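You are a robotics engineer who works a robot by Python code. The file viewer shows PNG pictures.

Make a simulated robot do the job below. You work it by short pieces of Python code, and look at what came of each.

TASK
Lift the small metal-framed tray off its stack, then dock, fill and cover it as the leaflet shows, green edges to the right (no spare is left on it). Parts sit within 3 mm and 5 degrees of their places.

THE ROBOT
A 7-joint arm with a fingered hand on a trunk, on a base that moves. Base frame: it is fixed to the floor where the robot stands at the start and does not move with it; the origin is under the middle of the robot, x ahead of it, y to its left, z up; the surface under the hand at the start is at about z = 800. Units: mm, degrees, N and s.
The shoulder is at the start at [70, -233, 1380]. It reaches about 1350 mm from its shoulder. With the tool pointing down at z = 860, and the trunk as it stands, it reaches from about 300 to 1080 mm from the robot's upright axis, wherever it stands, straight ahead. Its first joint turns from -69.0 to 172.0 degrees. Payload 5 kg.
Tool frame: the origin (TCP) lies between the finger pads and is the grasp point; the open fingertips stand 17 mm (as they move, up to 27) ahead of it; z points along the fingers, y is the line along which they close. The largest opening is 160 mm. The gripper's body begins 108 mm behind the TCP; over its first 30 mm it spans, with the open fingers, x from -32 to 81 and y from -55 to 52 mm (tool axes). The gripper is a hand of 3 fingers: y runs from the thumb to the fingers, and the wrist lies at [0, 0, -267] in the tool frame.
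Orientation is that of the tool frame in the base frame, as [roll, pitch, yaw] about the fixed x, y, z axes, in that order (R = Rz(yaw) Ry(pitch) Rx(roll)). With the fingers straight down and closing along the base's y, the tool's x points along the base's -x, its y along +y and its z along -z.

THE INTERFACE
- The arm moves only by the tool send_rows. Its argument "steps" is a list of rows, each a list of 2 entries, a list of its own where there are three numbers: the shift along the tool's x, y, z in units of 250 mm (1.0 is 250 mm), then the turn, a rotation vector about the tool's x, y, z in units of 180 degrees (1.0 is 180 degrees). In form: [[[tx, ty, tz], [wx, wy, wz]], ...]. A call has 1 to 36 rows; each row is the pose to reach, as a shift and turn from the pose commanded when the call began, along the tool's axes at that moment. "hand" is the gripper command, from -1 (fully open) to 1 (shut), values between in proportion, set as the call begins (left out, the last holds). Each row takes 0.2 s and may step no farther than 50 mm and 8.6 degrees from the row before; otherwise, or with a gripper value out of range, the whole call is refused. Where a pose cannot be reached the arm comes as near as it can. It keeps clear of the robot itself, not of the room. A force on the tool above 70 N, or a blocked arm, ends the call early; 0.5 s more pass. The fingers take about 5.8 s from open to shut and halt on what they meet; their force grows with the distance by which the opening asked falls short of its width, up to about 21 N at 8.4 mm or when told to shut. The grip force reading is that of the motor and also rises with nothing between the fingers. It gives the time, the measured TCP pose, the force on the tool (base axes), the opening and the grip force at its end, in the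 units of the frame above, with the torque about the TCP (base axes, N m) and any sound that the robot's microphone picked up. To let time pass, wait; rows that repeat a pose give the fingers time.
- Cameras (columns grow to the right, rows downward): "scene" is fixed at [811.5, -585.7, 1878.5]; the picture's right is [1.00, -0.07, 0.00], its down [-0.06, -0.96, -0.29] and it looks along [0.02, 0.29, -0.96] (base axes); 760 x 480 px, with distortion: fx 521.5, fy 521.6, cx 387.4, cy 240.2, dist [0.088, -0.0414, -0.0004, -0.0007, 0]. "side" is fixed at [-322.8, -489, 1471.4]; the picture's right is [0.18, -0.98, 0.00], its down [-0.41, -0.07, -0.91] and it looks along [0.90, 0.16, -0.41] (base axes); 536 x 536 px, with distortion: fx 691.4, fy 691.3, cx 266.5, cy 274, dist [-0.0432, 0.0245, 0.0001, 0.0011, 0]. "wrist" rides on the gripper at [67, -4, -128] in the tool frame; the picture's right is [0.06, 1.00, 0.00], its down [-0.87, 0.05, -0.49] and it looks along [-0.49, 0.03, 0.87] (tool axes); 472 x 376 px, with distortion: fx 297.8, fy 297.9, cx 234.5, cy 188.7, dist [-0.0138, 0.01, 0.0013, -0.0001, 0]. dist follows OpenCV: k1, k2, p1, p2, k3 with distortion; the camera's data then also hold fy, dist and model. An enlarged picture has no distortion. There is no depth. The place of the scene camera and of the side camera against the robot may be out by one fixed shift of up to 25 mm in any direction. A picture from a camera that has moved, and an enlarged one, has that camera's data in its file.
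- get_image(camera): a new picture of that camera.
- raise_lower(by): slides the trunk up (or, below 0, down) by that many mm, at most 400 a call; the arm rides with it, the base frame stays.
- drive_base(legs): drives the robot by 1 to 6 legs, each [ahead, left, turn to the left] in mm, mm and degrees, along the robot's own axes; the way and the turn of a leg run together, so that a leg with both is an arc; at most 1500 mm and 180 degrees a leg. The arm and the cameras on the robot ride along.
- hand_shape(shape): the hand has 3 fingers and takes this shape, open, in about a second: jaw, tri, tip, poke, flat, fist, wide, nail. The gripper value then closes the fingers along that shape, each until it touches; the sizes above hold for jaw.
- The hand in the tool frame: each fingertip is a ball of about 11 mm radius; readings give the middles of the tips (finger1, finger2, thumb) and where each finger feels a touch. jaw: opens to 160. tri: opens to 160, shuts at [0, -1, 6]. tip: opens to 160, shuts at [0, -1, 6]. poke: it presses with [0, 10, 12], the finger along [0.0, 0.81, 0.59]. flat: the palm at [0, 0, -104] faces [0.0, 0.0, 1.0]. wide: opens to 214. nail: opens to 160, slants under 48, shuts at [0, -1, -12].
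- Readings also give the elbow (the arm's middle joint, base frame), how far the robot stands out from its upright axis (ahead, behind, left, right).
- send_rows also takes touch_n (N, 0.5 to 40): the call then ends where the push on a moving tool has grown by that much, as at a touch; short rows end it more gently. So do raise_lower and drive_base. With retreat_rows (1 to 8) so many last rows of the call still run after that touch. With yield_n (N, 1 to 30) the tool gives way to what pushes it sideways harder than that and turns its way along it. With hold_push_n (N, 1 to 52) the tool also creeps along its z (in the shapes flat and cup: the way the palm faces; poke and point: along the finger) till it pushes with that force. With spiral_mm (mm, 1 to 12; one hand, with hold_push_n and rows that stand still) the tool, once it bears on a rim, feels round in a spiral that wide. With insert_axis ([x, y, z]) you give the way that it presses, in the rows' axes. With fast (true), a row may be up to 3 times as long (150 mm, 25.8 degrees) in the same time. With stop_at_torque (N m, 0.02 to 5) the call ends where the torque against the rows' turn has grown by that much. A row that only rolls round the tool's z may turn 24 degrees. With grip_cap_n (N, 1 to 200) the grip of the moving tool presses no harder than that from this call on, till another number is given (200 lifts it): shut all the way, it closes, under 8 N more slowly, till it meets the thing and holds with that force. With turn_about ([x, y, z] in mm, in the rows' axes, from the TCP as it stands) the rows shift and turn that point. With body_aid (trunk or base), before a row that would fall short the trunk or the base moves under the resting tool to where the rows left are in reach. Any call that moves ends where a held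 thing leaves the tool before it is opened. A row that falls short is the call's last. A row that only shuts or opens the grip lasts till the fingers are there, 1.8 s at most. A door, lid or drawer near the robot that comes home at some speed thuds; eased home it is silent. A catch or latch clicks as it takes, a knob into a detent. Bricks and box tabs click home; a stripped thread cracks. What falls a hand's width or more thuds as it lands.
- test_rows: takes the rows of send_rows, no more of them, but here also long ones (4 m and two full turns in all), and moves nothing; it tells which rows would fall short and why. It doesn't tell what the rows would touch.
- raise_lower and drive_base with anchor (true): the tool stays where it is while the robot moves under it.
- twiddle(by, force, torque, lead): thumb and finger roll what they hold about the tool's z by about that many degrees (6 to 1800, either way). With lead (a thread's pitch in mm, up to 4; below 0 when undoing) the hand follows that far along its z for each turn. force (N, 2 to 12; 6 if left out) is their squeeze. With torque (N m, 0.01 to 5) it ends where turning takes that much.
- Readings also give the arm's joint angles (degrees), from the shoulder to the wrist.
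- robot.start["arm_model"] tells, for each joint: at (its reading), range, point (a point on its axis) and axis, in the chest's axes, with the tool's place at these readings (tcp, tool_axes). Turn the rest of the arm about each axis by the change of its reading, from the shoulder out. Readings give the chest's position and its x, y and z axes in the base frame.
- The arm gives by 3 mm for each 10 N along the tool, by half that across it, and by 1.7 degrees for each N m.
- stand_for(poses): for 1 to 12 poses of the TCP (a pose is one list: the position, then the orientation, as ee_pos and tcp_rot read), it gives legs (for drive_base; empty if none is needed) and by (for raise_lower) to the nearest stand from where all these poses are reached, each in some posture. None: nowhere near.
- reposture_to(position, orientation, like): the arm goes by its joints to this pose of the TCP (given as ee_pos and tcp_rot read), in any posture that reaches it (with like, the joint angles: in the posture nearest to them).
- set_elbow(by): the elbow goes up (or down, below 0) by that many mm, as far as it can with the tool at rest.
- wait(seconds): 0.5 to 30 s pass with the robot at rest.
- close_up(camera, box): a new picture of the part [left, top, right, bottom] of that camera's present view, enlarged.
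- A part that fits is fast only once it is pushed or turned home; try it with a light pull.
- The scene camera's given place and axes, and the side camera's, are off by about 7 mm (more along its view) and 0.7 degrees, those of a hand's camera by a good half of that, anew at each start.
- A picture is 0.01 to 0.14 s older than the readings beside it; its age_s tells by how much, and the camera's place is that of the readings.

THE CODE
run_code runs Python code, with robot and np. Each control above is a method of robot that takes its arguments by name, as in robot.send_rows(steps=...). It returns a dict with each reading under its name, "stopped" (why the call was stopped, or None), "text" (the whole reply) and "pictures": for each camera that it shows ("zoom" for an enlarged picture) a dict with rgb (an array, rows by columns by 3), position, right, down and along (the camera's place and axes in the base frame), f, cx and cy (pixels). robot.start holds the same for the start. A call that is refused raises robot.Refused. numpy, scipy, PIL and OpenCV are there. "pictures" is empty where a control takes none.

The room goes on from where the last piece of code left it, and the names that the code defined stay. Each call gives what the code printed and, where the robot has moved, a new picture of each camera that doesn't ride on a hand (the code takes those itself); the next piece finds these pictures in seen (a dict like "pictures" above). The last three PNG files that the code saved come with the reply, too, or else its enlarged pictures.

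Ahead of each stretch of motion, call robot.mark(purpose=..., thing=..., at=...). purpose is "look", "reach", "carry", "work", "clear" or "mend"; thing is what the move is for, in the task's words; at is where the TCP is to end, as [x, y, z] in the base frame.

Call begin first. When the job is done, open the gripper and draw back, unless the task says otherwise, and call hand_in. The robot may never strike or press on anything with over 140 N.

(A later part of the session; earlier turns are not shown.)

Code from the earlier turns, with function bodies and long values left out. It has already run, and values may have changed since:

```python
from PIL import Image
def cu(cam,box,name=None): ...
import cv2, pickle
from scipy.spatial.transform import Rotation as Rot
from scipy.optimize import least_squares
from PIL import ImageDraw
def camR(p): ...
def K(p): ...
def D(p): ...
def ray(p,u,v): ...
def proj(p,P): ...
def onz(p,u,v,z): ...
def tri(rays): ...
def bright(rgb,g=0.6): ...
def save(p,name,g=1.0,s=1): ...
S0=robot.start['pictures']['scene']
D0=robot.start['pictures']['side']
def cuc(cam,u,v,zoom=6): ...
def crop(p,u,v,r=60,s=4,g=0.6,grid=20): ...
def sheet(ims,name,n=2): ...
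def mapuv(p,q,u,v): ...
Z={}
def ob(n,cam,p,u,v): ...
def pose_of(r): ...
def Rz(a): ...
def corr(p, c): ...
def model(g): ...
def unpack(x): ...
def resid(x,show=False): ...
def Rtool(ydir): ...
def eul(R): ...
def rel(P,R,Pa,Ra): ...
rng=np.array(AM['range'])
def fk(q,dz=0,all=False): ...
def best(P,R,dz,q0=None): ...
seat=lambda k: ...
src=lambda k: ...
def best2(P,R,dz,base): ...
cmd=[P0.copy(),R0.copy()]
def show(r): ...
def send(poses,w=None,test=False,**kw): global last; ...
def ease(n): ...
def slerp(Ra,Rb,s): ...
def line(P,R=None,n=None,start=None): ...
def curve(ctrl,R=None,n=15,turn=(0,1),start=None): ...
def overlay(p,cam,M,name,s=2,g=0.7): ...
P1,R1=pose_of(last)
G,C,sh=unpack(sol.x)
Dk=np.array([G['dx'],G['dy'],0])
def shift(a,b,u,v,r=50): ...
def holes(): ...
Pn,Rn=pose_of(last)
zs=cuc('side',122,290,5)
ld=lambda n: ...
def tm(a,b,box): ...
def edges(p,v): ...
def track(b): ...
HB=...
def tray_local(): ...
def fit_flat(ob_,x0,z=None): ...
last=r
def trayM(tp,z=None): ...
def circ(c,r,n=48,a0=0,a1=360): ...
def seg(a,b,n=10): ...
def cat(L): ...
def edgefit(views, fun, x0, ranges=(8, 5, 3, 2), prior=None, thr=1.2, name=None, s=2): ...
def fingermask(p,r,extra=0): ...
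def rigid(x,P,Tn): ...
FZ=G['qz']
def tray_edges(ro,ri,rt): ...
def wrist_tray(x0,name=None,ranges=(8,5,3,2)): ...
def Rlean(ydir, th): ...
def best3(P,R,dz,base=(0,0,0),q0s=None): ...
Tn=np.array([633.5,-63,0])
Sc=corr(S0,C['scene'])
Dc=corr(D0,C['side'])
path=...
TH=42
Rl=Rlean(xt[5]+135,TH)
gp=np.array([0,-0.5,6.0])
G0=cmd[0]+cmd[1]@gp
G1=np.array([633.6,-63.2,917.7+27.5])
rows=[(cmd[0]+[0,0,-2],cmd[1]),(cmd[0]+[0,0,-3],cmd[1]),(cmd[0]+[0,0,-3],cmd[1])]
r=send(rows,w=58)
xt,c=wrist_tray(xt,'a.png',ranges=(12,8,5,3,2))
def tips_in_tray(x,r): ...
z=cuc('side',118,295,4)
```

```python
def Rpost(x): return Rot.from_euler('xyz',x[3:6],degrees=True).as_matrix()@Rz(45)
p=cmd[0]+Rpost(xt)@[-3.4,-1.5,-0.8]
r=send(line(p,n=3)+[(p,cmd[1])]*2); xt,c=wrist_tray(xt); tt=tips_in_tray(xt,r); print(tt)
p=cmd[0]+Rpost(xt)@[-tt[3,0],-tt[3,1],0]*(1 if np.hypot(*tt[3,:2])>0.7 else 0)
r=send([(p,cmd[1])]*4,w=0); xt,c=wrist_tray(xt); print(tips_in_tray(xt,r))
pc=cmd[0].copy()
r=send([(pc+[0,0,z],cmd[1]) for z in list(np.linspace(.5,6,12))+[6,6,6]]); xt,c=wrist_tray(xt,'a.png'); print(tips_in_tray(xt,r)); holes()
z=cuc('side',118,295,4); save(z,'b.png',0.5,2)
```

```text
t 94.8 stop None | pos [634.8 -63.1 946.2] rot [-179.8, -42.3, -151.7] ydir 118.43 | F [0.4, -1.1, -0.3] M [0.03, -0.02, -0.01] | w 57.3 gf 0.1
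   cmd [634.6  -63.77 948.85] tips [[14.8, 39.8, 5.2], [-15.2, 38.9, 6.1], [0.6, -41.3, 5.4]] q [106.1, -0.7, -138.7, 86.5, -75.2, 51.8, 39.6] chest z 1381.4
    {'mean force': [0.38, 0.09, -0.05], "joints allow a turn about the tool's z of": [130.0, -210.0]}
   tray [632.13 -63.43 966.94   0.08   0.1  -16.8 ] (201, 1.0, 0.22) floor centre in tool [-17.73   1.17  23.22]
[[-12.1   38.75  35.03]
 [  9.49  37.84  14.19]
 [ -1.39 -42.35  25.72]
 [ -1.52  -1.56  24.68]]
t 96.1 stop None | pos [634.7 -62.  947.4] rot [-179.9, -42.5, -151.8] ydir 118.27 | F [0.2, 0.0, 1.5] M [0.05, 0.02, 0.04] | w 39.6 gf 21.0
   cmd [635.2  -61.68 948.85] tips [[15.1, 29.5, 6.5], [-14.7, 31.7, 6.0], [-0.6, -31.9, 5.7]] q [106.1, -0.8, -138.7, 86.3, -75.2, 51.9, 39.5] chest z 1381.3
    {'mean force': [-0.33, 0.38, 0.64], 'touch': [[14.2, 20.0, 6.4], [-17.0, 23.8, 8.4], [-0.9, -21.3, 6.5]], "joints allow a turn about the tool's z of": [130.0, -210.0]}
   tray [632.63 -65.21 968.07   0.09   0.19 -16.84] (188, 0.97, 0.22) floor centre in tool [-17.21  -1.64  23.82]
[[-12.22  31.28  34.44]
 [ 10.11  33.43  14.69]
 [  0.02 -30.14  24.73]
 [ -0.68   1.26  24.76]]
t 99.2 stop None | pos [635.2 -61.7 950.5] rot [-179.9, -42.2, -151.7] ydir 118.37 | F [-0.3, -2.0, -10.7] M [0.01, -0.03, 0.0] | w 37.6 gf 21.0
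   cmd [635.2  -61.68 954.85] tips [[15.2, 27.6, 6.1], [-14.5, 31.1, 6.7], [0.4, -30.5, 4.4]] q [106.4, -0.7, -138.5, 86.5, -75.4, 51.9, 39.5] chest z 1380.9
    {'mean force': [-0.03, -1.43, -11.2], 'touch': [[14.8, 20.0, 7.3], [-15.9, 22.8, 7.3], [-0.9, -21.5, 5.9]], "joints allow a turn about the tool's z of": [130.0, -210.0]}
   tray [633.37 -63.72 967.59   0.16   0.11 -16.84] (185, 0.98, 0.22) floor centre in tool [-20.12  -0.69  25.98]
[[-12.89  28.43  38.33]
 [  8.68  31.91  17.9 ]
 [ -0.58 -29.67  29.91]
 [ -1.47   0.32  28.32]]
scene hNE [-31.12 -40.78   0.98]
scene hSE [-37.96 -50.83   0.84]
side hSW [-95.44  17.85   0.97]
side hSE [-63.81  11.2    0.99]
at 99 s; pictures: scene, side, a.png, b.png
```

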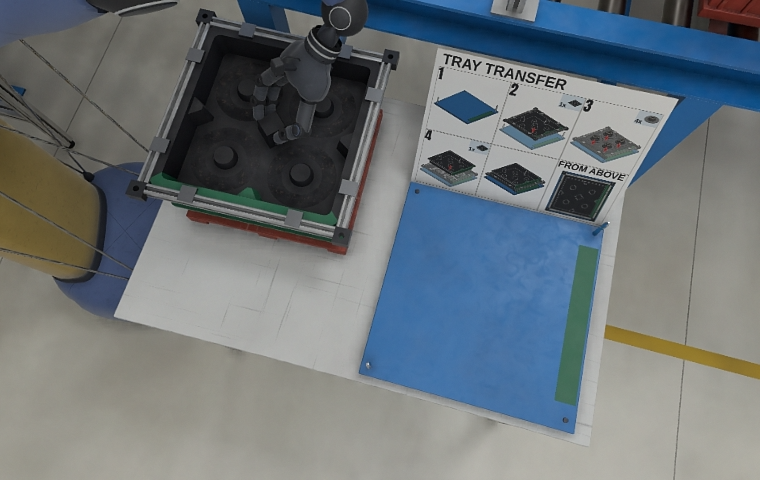

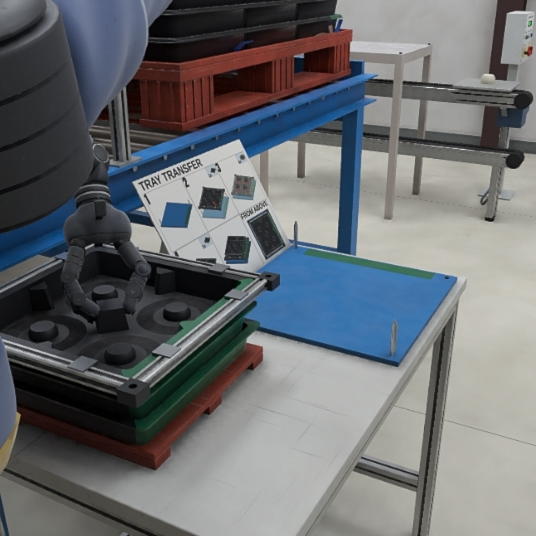

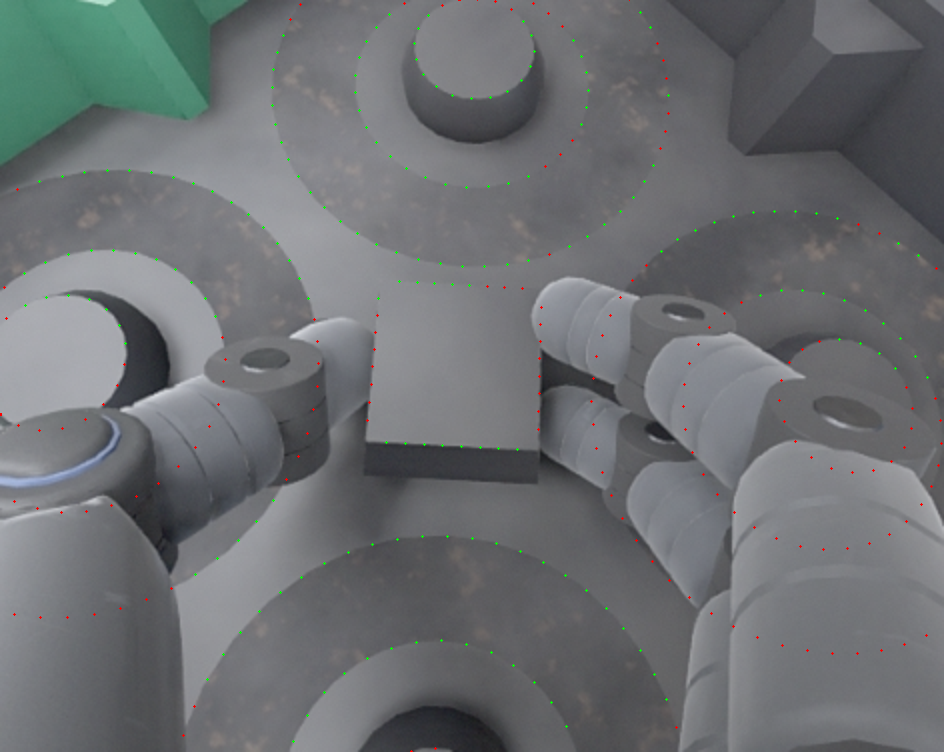

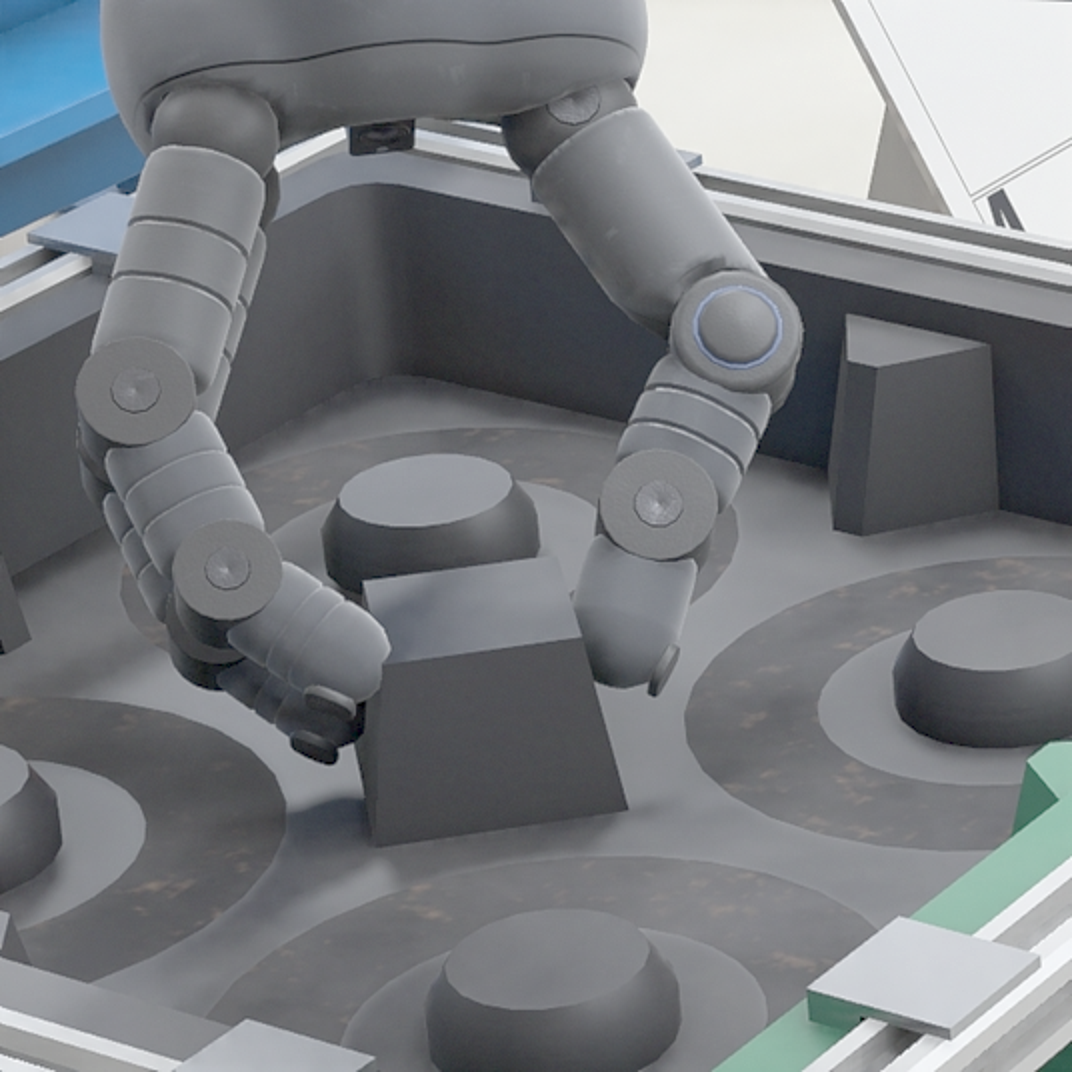

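```python
ey=Rpost(xt)[:,1].copy(); ey[2]=0
p=cmd[0]-2.5*ey+[0,0,-0.7]
r=send(line(p,n=5)+[(p,cmd[1])]*5); holes()
p2=p+[0,0,-3.5]; p3=p2-3*ey
r=send(line(p2,n=2)+line(p3,n=6,start=(p2,cmd[1]))+[(p3,cmd[1])]*5); holes()
z=cu('side',[0,200,310,510]); save(z,'a.png',0.55,2)
```

```text
t 101.3 stop None | pos [636.8 -63.8 949.8] rot [-179.9, -42.2, -151.7] ydir 118.37 | F [-0.3, -0.2, -9.9] M [0.04, -0.01, 0.0] | w 37.8 gf 20.8
   cmd [636.38 -63.89 954.15] tips [[15.2, 27.6, 6.1], [-14.5, 31.1, 6.7], [-0.1, -29.7, 5.1]] q [106.4, -0.6, -138.6, 86.5, -75.4, 52.0, 39.3] chest z 1380.9
    {'mean force': [-0.2, 0.46, -10.94], 'touch': [[14.4, 20.1, 7.5], [-16.2, 22.8, 6.6], [-1.3, -20.4, 6.5]], "joints allow a turn about the tool's z of": [130.0, -210.0]}
scene hNE [-27.05 -36.71   0.98]
scene hSE [-32.2  -45.66   0.86]
side hSW [-83.67  15.01   0.98]
side hSE [-56.65   9.35   0.99]
t 104.0 stop None | pos [637.2 -64.8 950.5] rot [179.8, -42.5, -151.5] ydir 118.36 | F [-3.1, 3.8, 3.8] M [0.05, 0.1, -0.04] | w 38.1 gf 21.8
   cmd [637.8  -66.53 950.65] tips [[15.2, 27.6, 6.1], [-14.5, 31.1, 6.7], [0.0, -30.8, 4.2]] q [106.2, -0.7, -139.0, 86.0, -75.5, 52.3, 38.6] chest z 1380.4
    {'mean force': [-3.16, 3.96, 3.94], 'touch': [[13.9, 21.1, 7.0], [-15.9, 24.4, 7.5], [-0.4, -20.6, 4.8]], "joints allow a turn about the tool's z of": [130.0, -210.0]}
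scene hNE [-26.08 -34.08   0.99]
scene hSE [-30.84 -42.28   0.88]
side hSW [-78.01  14.74   0.98]
side hSE [-52.95   9.09   0.99]
at 104 s; pictures: scene, side, a.png
```

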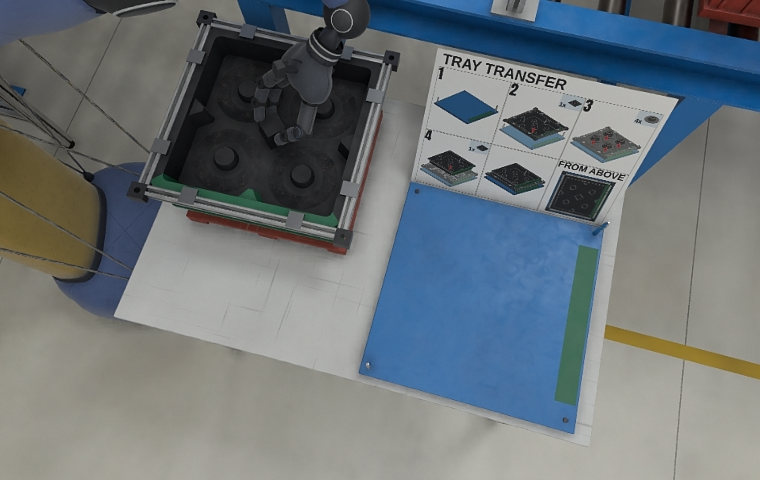

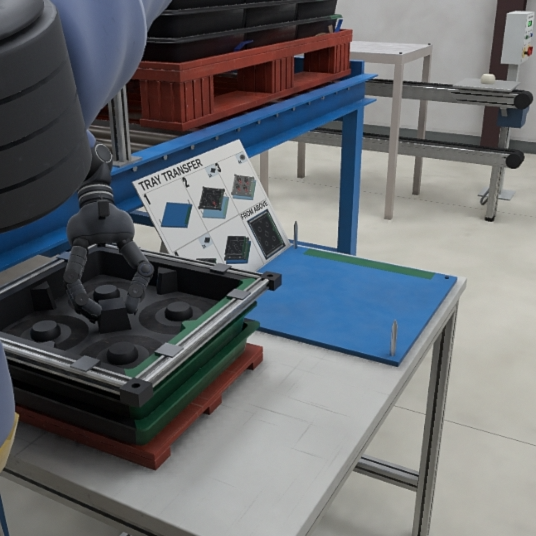

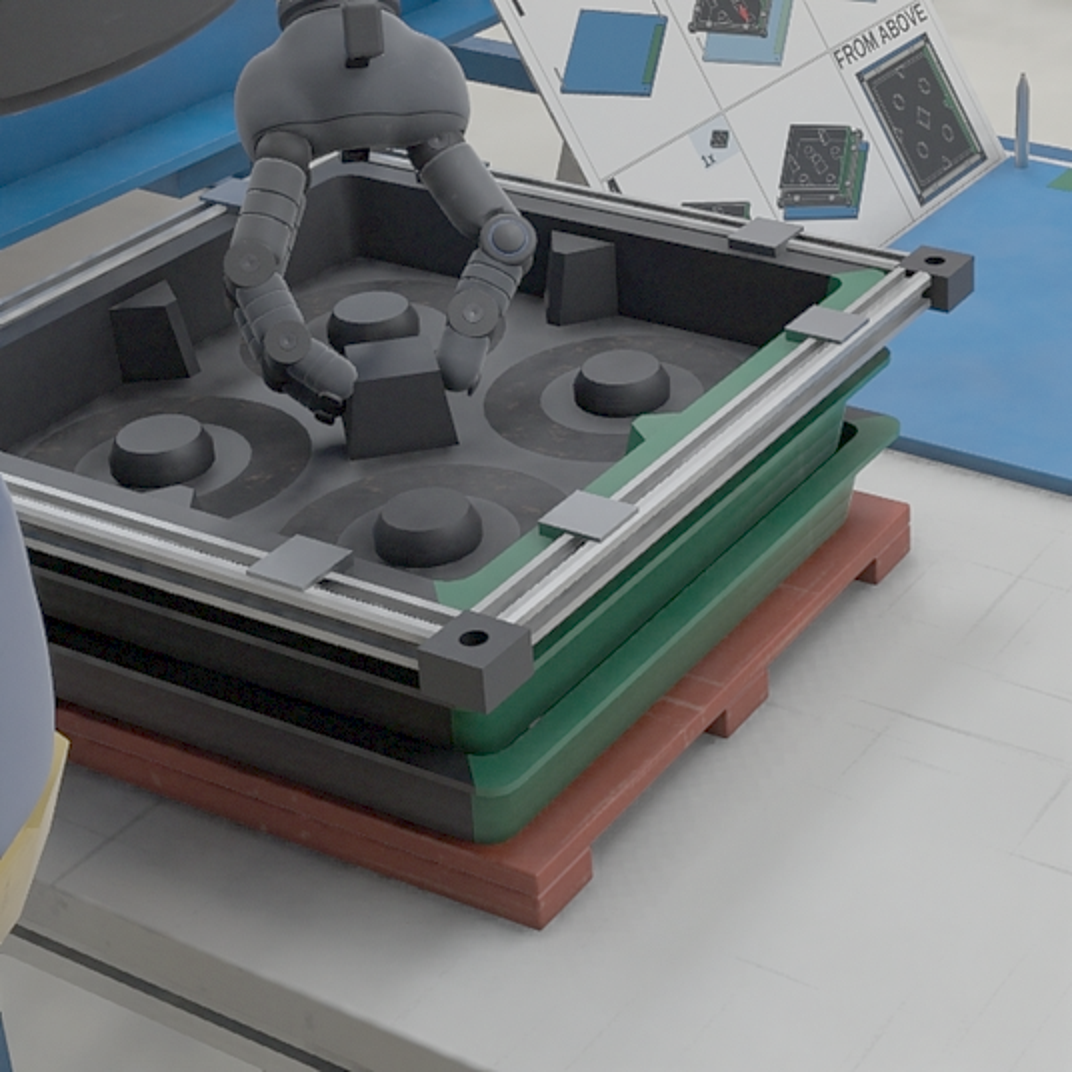

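```python
o=[]
for (c_,n),s_ in {('scene','hNE'):(-26.08,-34.08),('scene','hSE'):(-30.84,-42.28),('side','hSW'):(-78.01,14.74),('side','hSE'):(-52.95,9.09)}.items():
    o.append((n,c_,Z[('sc_' if c_=='scene' else 'sd_')+n],np.array(HB[c_,n][1])+s_))
tp,res=fit_flat(o,[635,-62,-16.5]); print(tp,res)
def onplane_tool(p,u,v,P,R,x):
    o,d=ray(corr(p,C['side']),u,v); o=R.T@(o-P); d=R.T@d; return o+d*(x-o[0])/d[0]
print('w76',[onplane_tool(Z['sd_f1'],u,v,P1,R1,x)[1:] for u,v,x in [(66.5,213,28),(96,320,27),(359,28,14),(465.5,149,14),(430.5,251.5,13)]])
print('w38',[onplane_tool(zs,u/2-.25,v/2-.25,Pn,Rn,x)[1:] for u,v,x in [(137,537,28),(240,747,27),(718,115,14),(903,399,14),(781,606,13)]])
Tw=lambda v: np.array([tp[0],tp[1],G['tz']])+Rz(tp[2])@np.array(v,float)
def look(cam,P,zoom=6):
    p=S0 if cam=='scene' else D0; u,v=proj(corr(p,C[cam]),P)[0]; return cuc(cam,u,v,zoom)
Z['ribE_sc']=look('scene',Tw([165,0,-10])); Z['ribE_sd']=look('side',Tw([150,0,-20])); Z['cSE_sc']=look('scene',Tw([170,-170,-10])); Z['cSE_sd']=look('side',Tw([170,-190,-35]))
Z['ribW_sc']=look('scene',Tw([-165,0,-10]))
def gridim(p,s=2,g=0.5,grid=40):
    im=Image.fromarray(bright(p['rgb'],g)); im=im.resize((im.width*s,im.height*s),Image.BICUBIC); d=ImageDraw.Draw(im)
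    for x in range(grid,im.width//s,grid):
        d.text(((x+.5)*s+2,4),str(x),fill='yellow')
        for y in range(grid,im.height//s,grid): X,Y=(x+.5)*s,(y+.5)*s; d.ellipse([X-1,Y-1,X+1,Y+1],fill='yellow')
    for y in range(grid,im.height//s,grid): d.text((2,(y+.5)*s-4),str(y),fill='yellow')
    return im
gridim(Z['ribW_sc']).save('a.png'); gridim(Z['ribE_sd']).save('b.png'); gridim(Z['cSE_sc']).save('c.png')
```

```text
[635.93 -65.49 -16.69] [-0.2  -0.36 -0.04 -0.13 -0.18 -0.12  0.67 -0.18]
w76 [array([ 68.63, -57.2 ]), array([ 63.38, -16.16]), array([ -36.46, -107.14]), array([-70.38, -58.  ]), array([-55.35, -19.99])]
w38 [array([ 61.14, -52.15]), array([ 49.09, -12.84]), array([ -35.53, -106.22]), array([-61.96, -53.  ]), array([-39.86, -18.15])]
at 104 s; pictures: a.png, b.png, c.png
```

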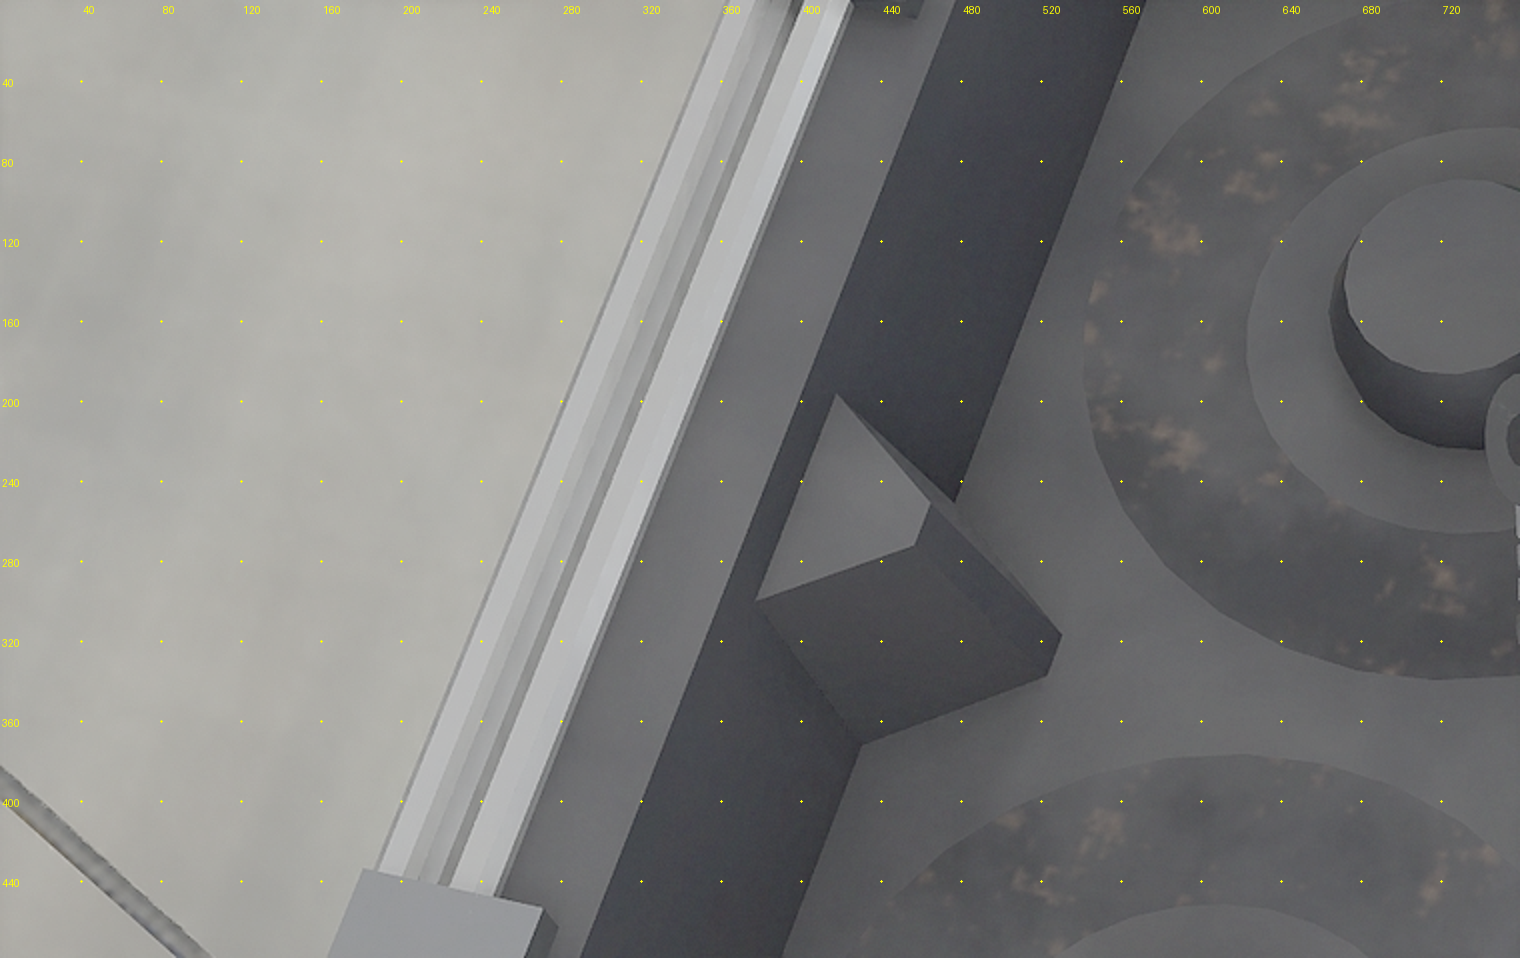

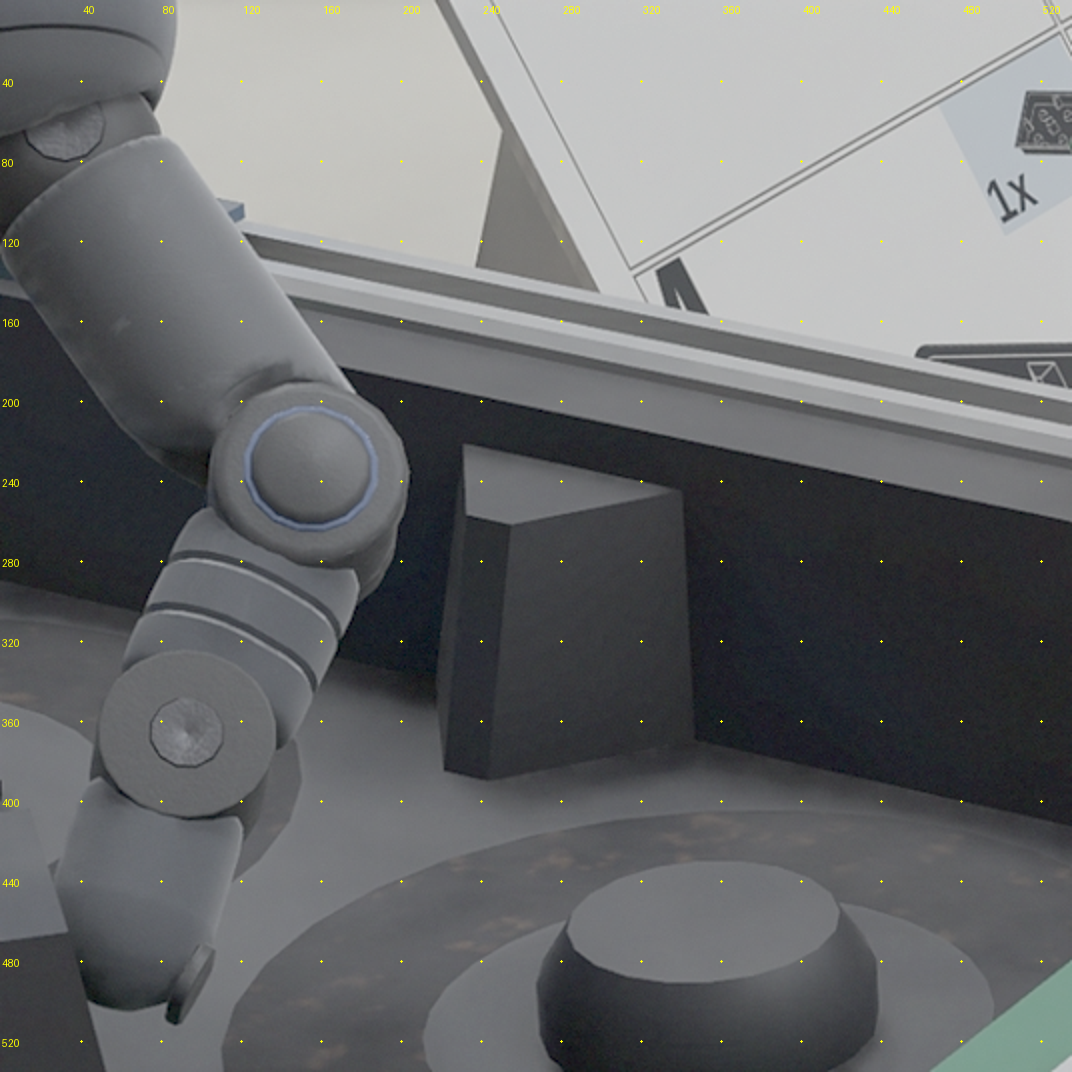

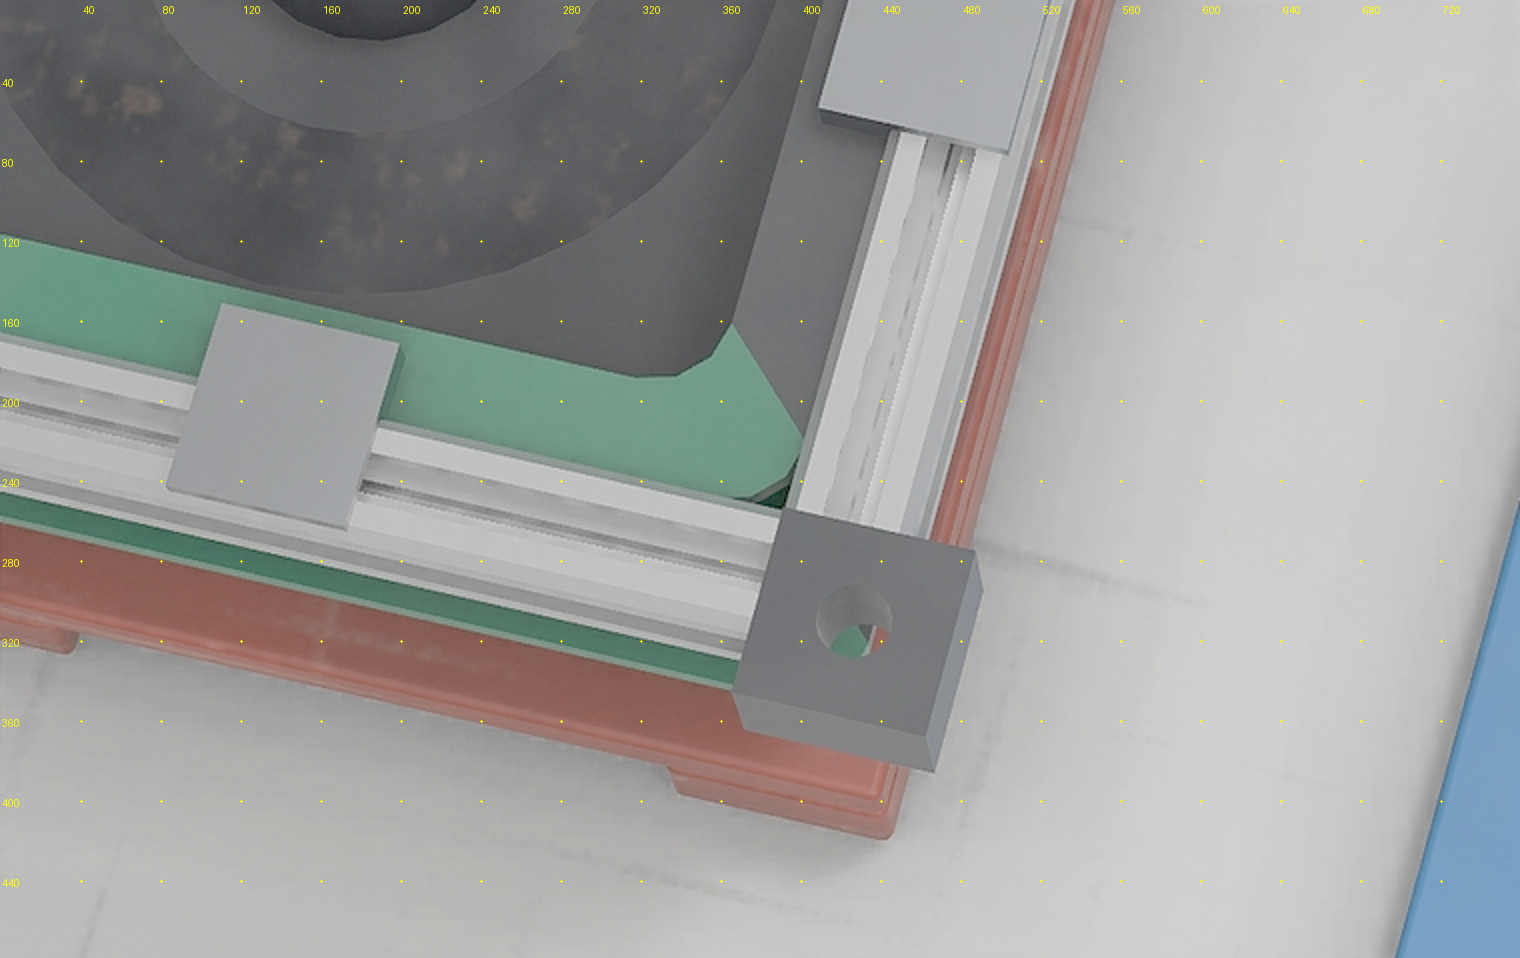

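```python
gridim(Z['cSE_sd']).save('a.png'); gridim(Z['ribE_sc']).save('b.png')
Z['cSW_sd']=look('side',Tw([-185,-185,-45])); gridim(Z['cSW_sd']).save('c.png')
```

```text
at 104 s; pictures: a.png, b.png, c.png
```

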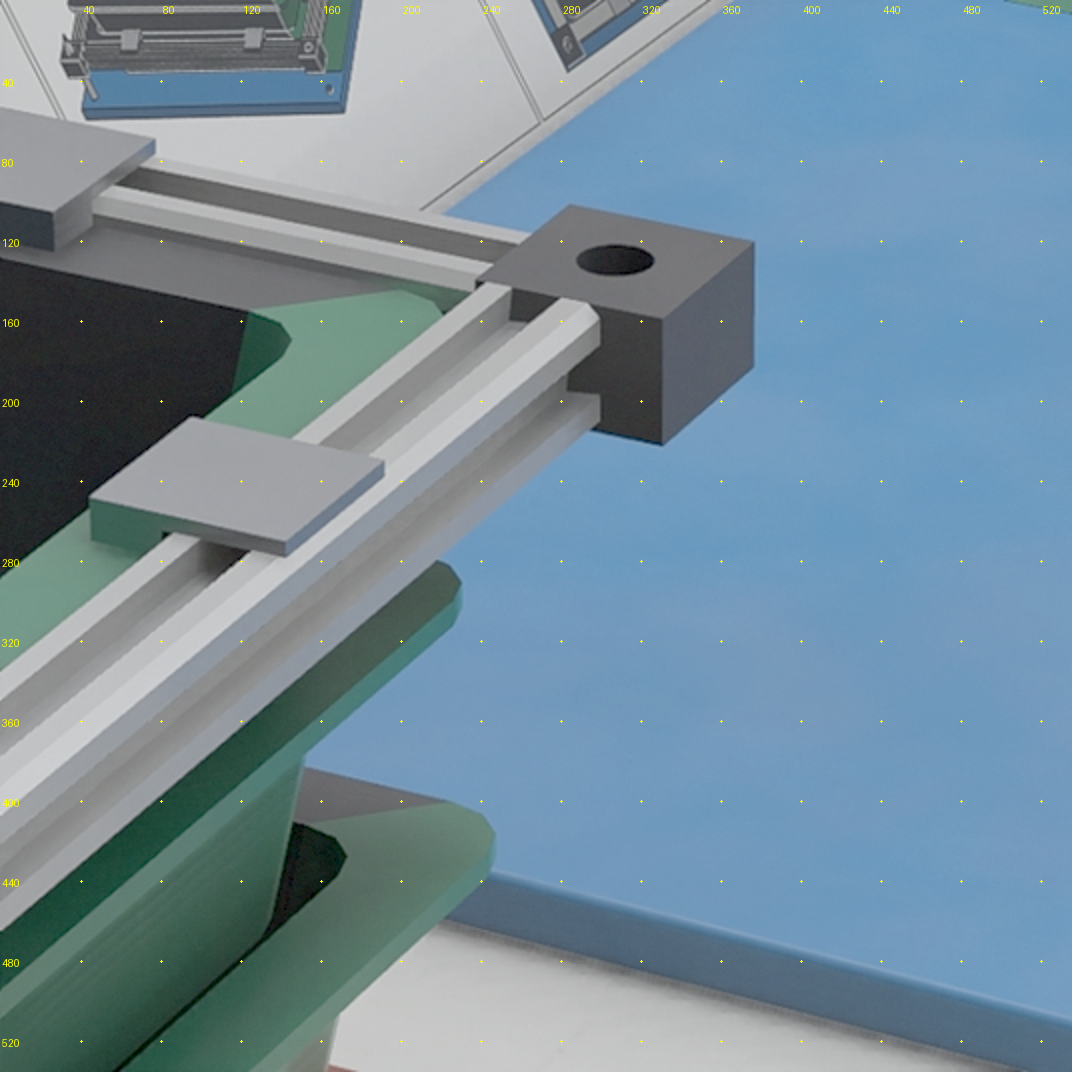

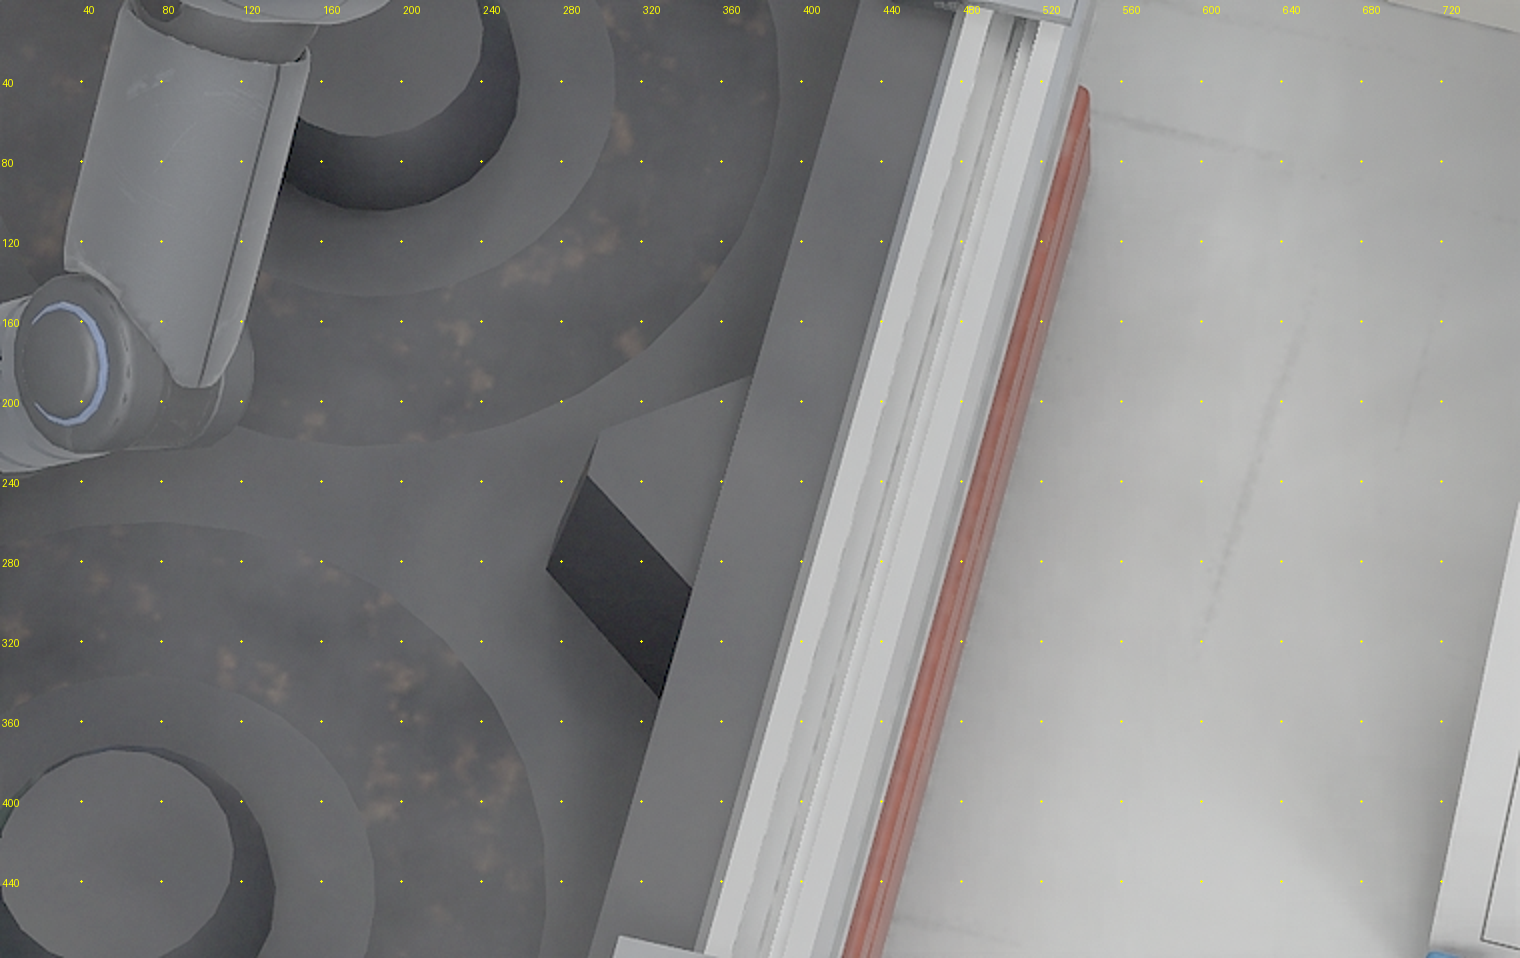

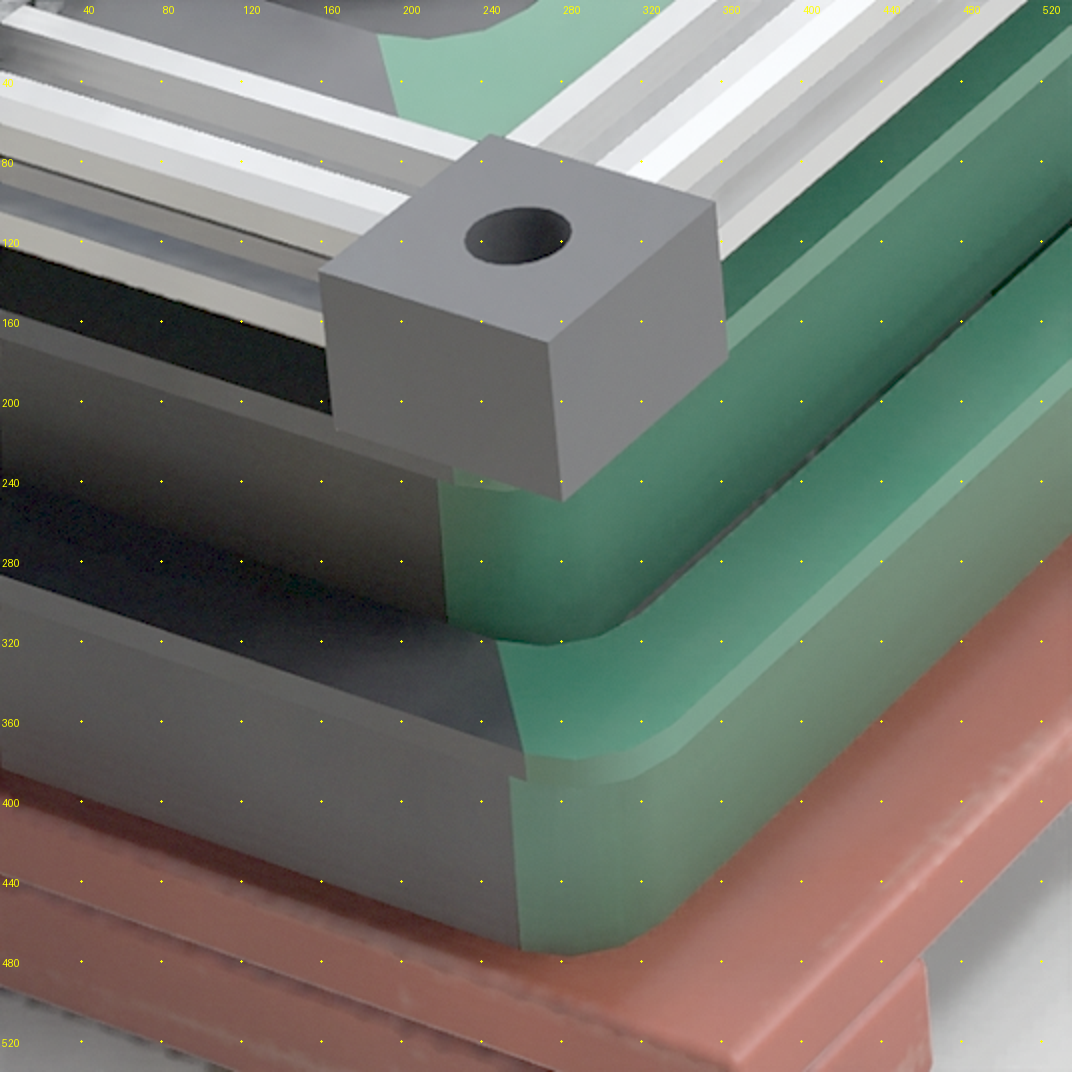

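```python
def tl(P): return Rz(-tp[2])@(P-np.array([tp[0],tp[1],G['tz']]))
def rayT(k,u,v):
    o,d=ray(corr(Z[k],C['scene' if k.endswith('sc') else 'side']),u,v); return tl(o),Rz(-tp[2])@d
def at(k,u,v,ax,val):
    o,d=rayT(k,u,v); return o+d*(val-o[ax])/d[ax]
print('rib apex top',tri([rayT('ribE_sc',293,237),rayT('ribE_sd',256,262)]))
print('rib apex bot',tri([rayT('ribE_sc',272.5,284),rayT('ribE_sd',244,389.5)]))
print('flange inner corner',tri([rayT('cSE_sc',365.5,160.5),rayT('cSE_sd',123,155)]))
print('bar end top',tri([rayT('cSE_sc',376,297.5),rayT('cSE_sd',279,148.5)]))
for n,u,v,z in [('rib top wall N',417.5,195.5,-12.3),('rib top wall S',377.5,299.5,-12.3),('apex',457,272,-12.3),('wall foot',430,372,FZ),('wall foot',477,250,FZ),('flange inner',475,0,-3.5),('flange inner',290,478,-3.5),('bar inner',249,447,-1),('bar outer',186,435,-2)]: print(n,at('ribW_sc',u,v,2,z))
print('block top',at('cSE_sd',331,158.5,2,0),at('cSE_sd',376.5,120,2,0),'bottom',at('cSE_sd',331,222,0,176.6))
print('bar outer',[at('cSE_sd',299.5,v,0,176.6) for v in (158,171,196,210)])
print('SW block',at('cSW_sd',274,171,2,0),at('cSW_sd',281,250,0,-206.5))
for n,u,v in [('mid flange top',226,233),('mid flange bot',227,240),('low flange top',262,375),('low bottom',260,474)]:
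    print(n,[at('cSW_sd',u,v,0,x) for x in (-177,-180,-183)] if 'bottom' not in n else [at('cSW_sd',u,v,0,x) for x in (-150,-155,-160)])
# conveyor edge
Dc=corr(D0,C['side']);Sc=corr(S0,C['scene'])
dl=lambda P: Rz(-G['dyaw'])@(P-Dk)
def plane(p,a,b):
    o,d1=ray(p,*a);_,d2=ray(p,*b);n=np.cross(d1,d2);return o,n/np.linalg.norm(n)
Z['cv_sc']=cu('scene',[270,0,560,130]); Z['cv_sd']=cu('side',[0,110,190,300])
gridim(Z['cv_sc'],g=0.7).save('a.png'); gridim(Z['cv_sd'],g=0.7).save('b.png')
```

```text
rib apex top (array([137.72,  -4.08, -12.21]), [0.10332711521730206, 0.10332711521735313])
rib apex bot (array([127.5 ,  -4.01, -49.84]), [0.06082395500075304, 0.06082395500071752])
flange inner corner (array([ 160.54, -148.28,   -4.26]), [0.005744755432648846, 0.0057447554327299645])
bar end top (array([ 175.68, -190.88,    0.18]), [0.3403054900850266, 0.34030549008496946])
rib top wall N [-159.4    20.11  -12.3 ]
rib top wall S [-159.25  -19.35  -12.3 ]
apex [-137.5    -3.79  -12.3 ]
wall foot [-153.21  -23.63  -49.86]
wall foot [-153.04   24.03  -49.86]
flange inner [-160.66   90.08   -3.5 ]
flange inner [-160.01  -89.98   -3.5 ]
bar inner [-174.93  -83.73   -1.  ]
bar outer [-196.31  -83.97   -2.  ]
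block top [ 176.64 -206.5     0.  ] [ 206.42 -206.43   -0.  ] bottom [ 176.6  -206.58  -19.82]
bar outer [array([ 176.6 , -196.57,   -1.87]), array([ 176.6 , -196.57,   -5.92]), array([ 176.6 , -196.56,  -13.76]), array([ 176.6 , -196.56,  -18.17])]
SW block [-206.85 -206.56    0.  ] [-206.5  -206.2   -20.16]
mid flange top [array([-177.  , -166.94,  -46.46]), array([-180.  , -169.47,  -43.81]), array([-183.  , -172.  ,  -41.15])]
mid flange bot [array([-177.  , -167.02,  -48.31]), array([-180.  , -169.56,  -45.64]), array([-183.  , -172.09,  -42.98])]
low flange top [array([-177.  , -173.3 ,  -83.01]), array([-180.  , -175.8 ,  -80.17]), array([-183.  , -178.31,  -77.33])]
low bottom [array([-150.  , -147.29, -138.66]), array([-155.  , -151.49, -133.69]), array([-160.  , -155.69, -128.73])]
at 104 s; pictures: a.png, b.png
```

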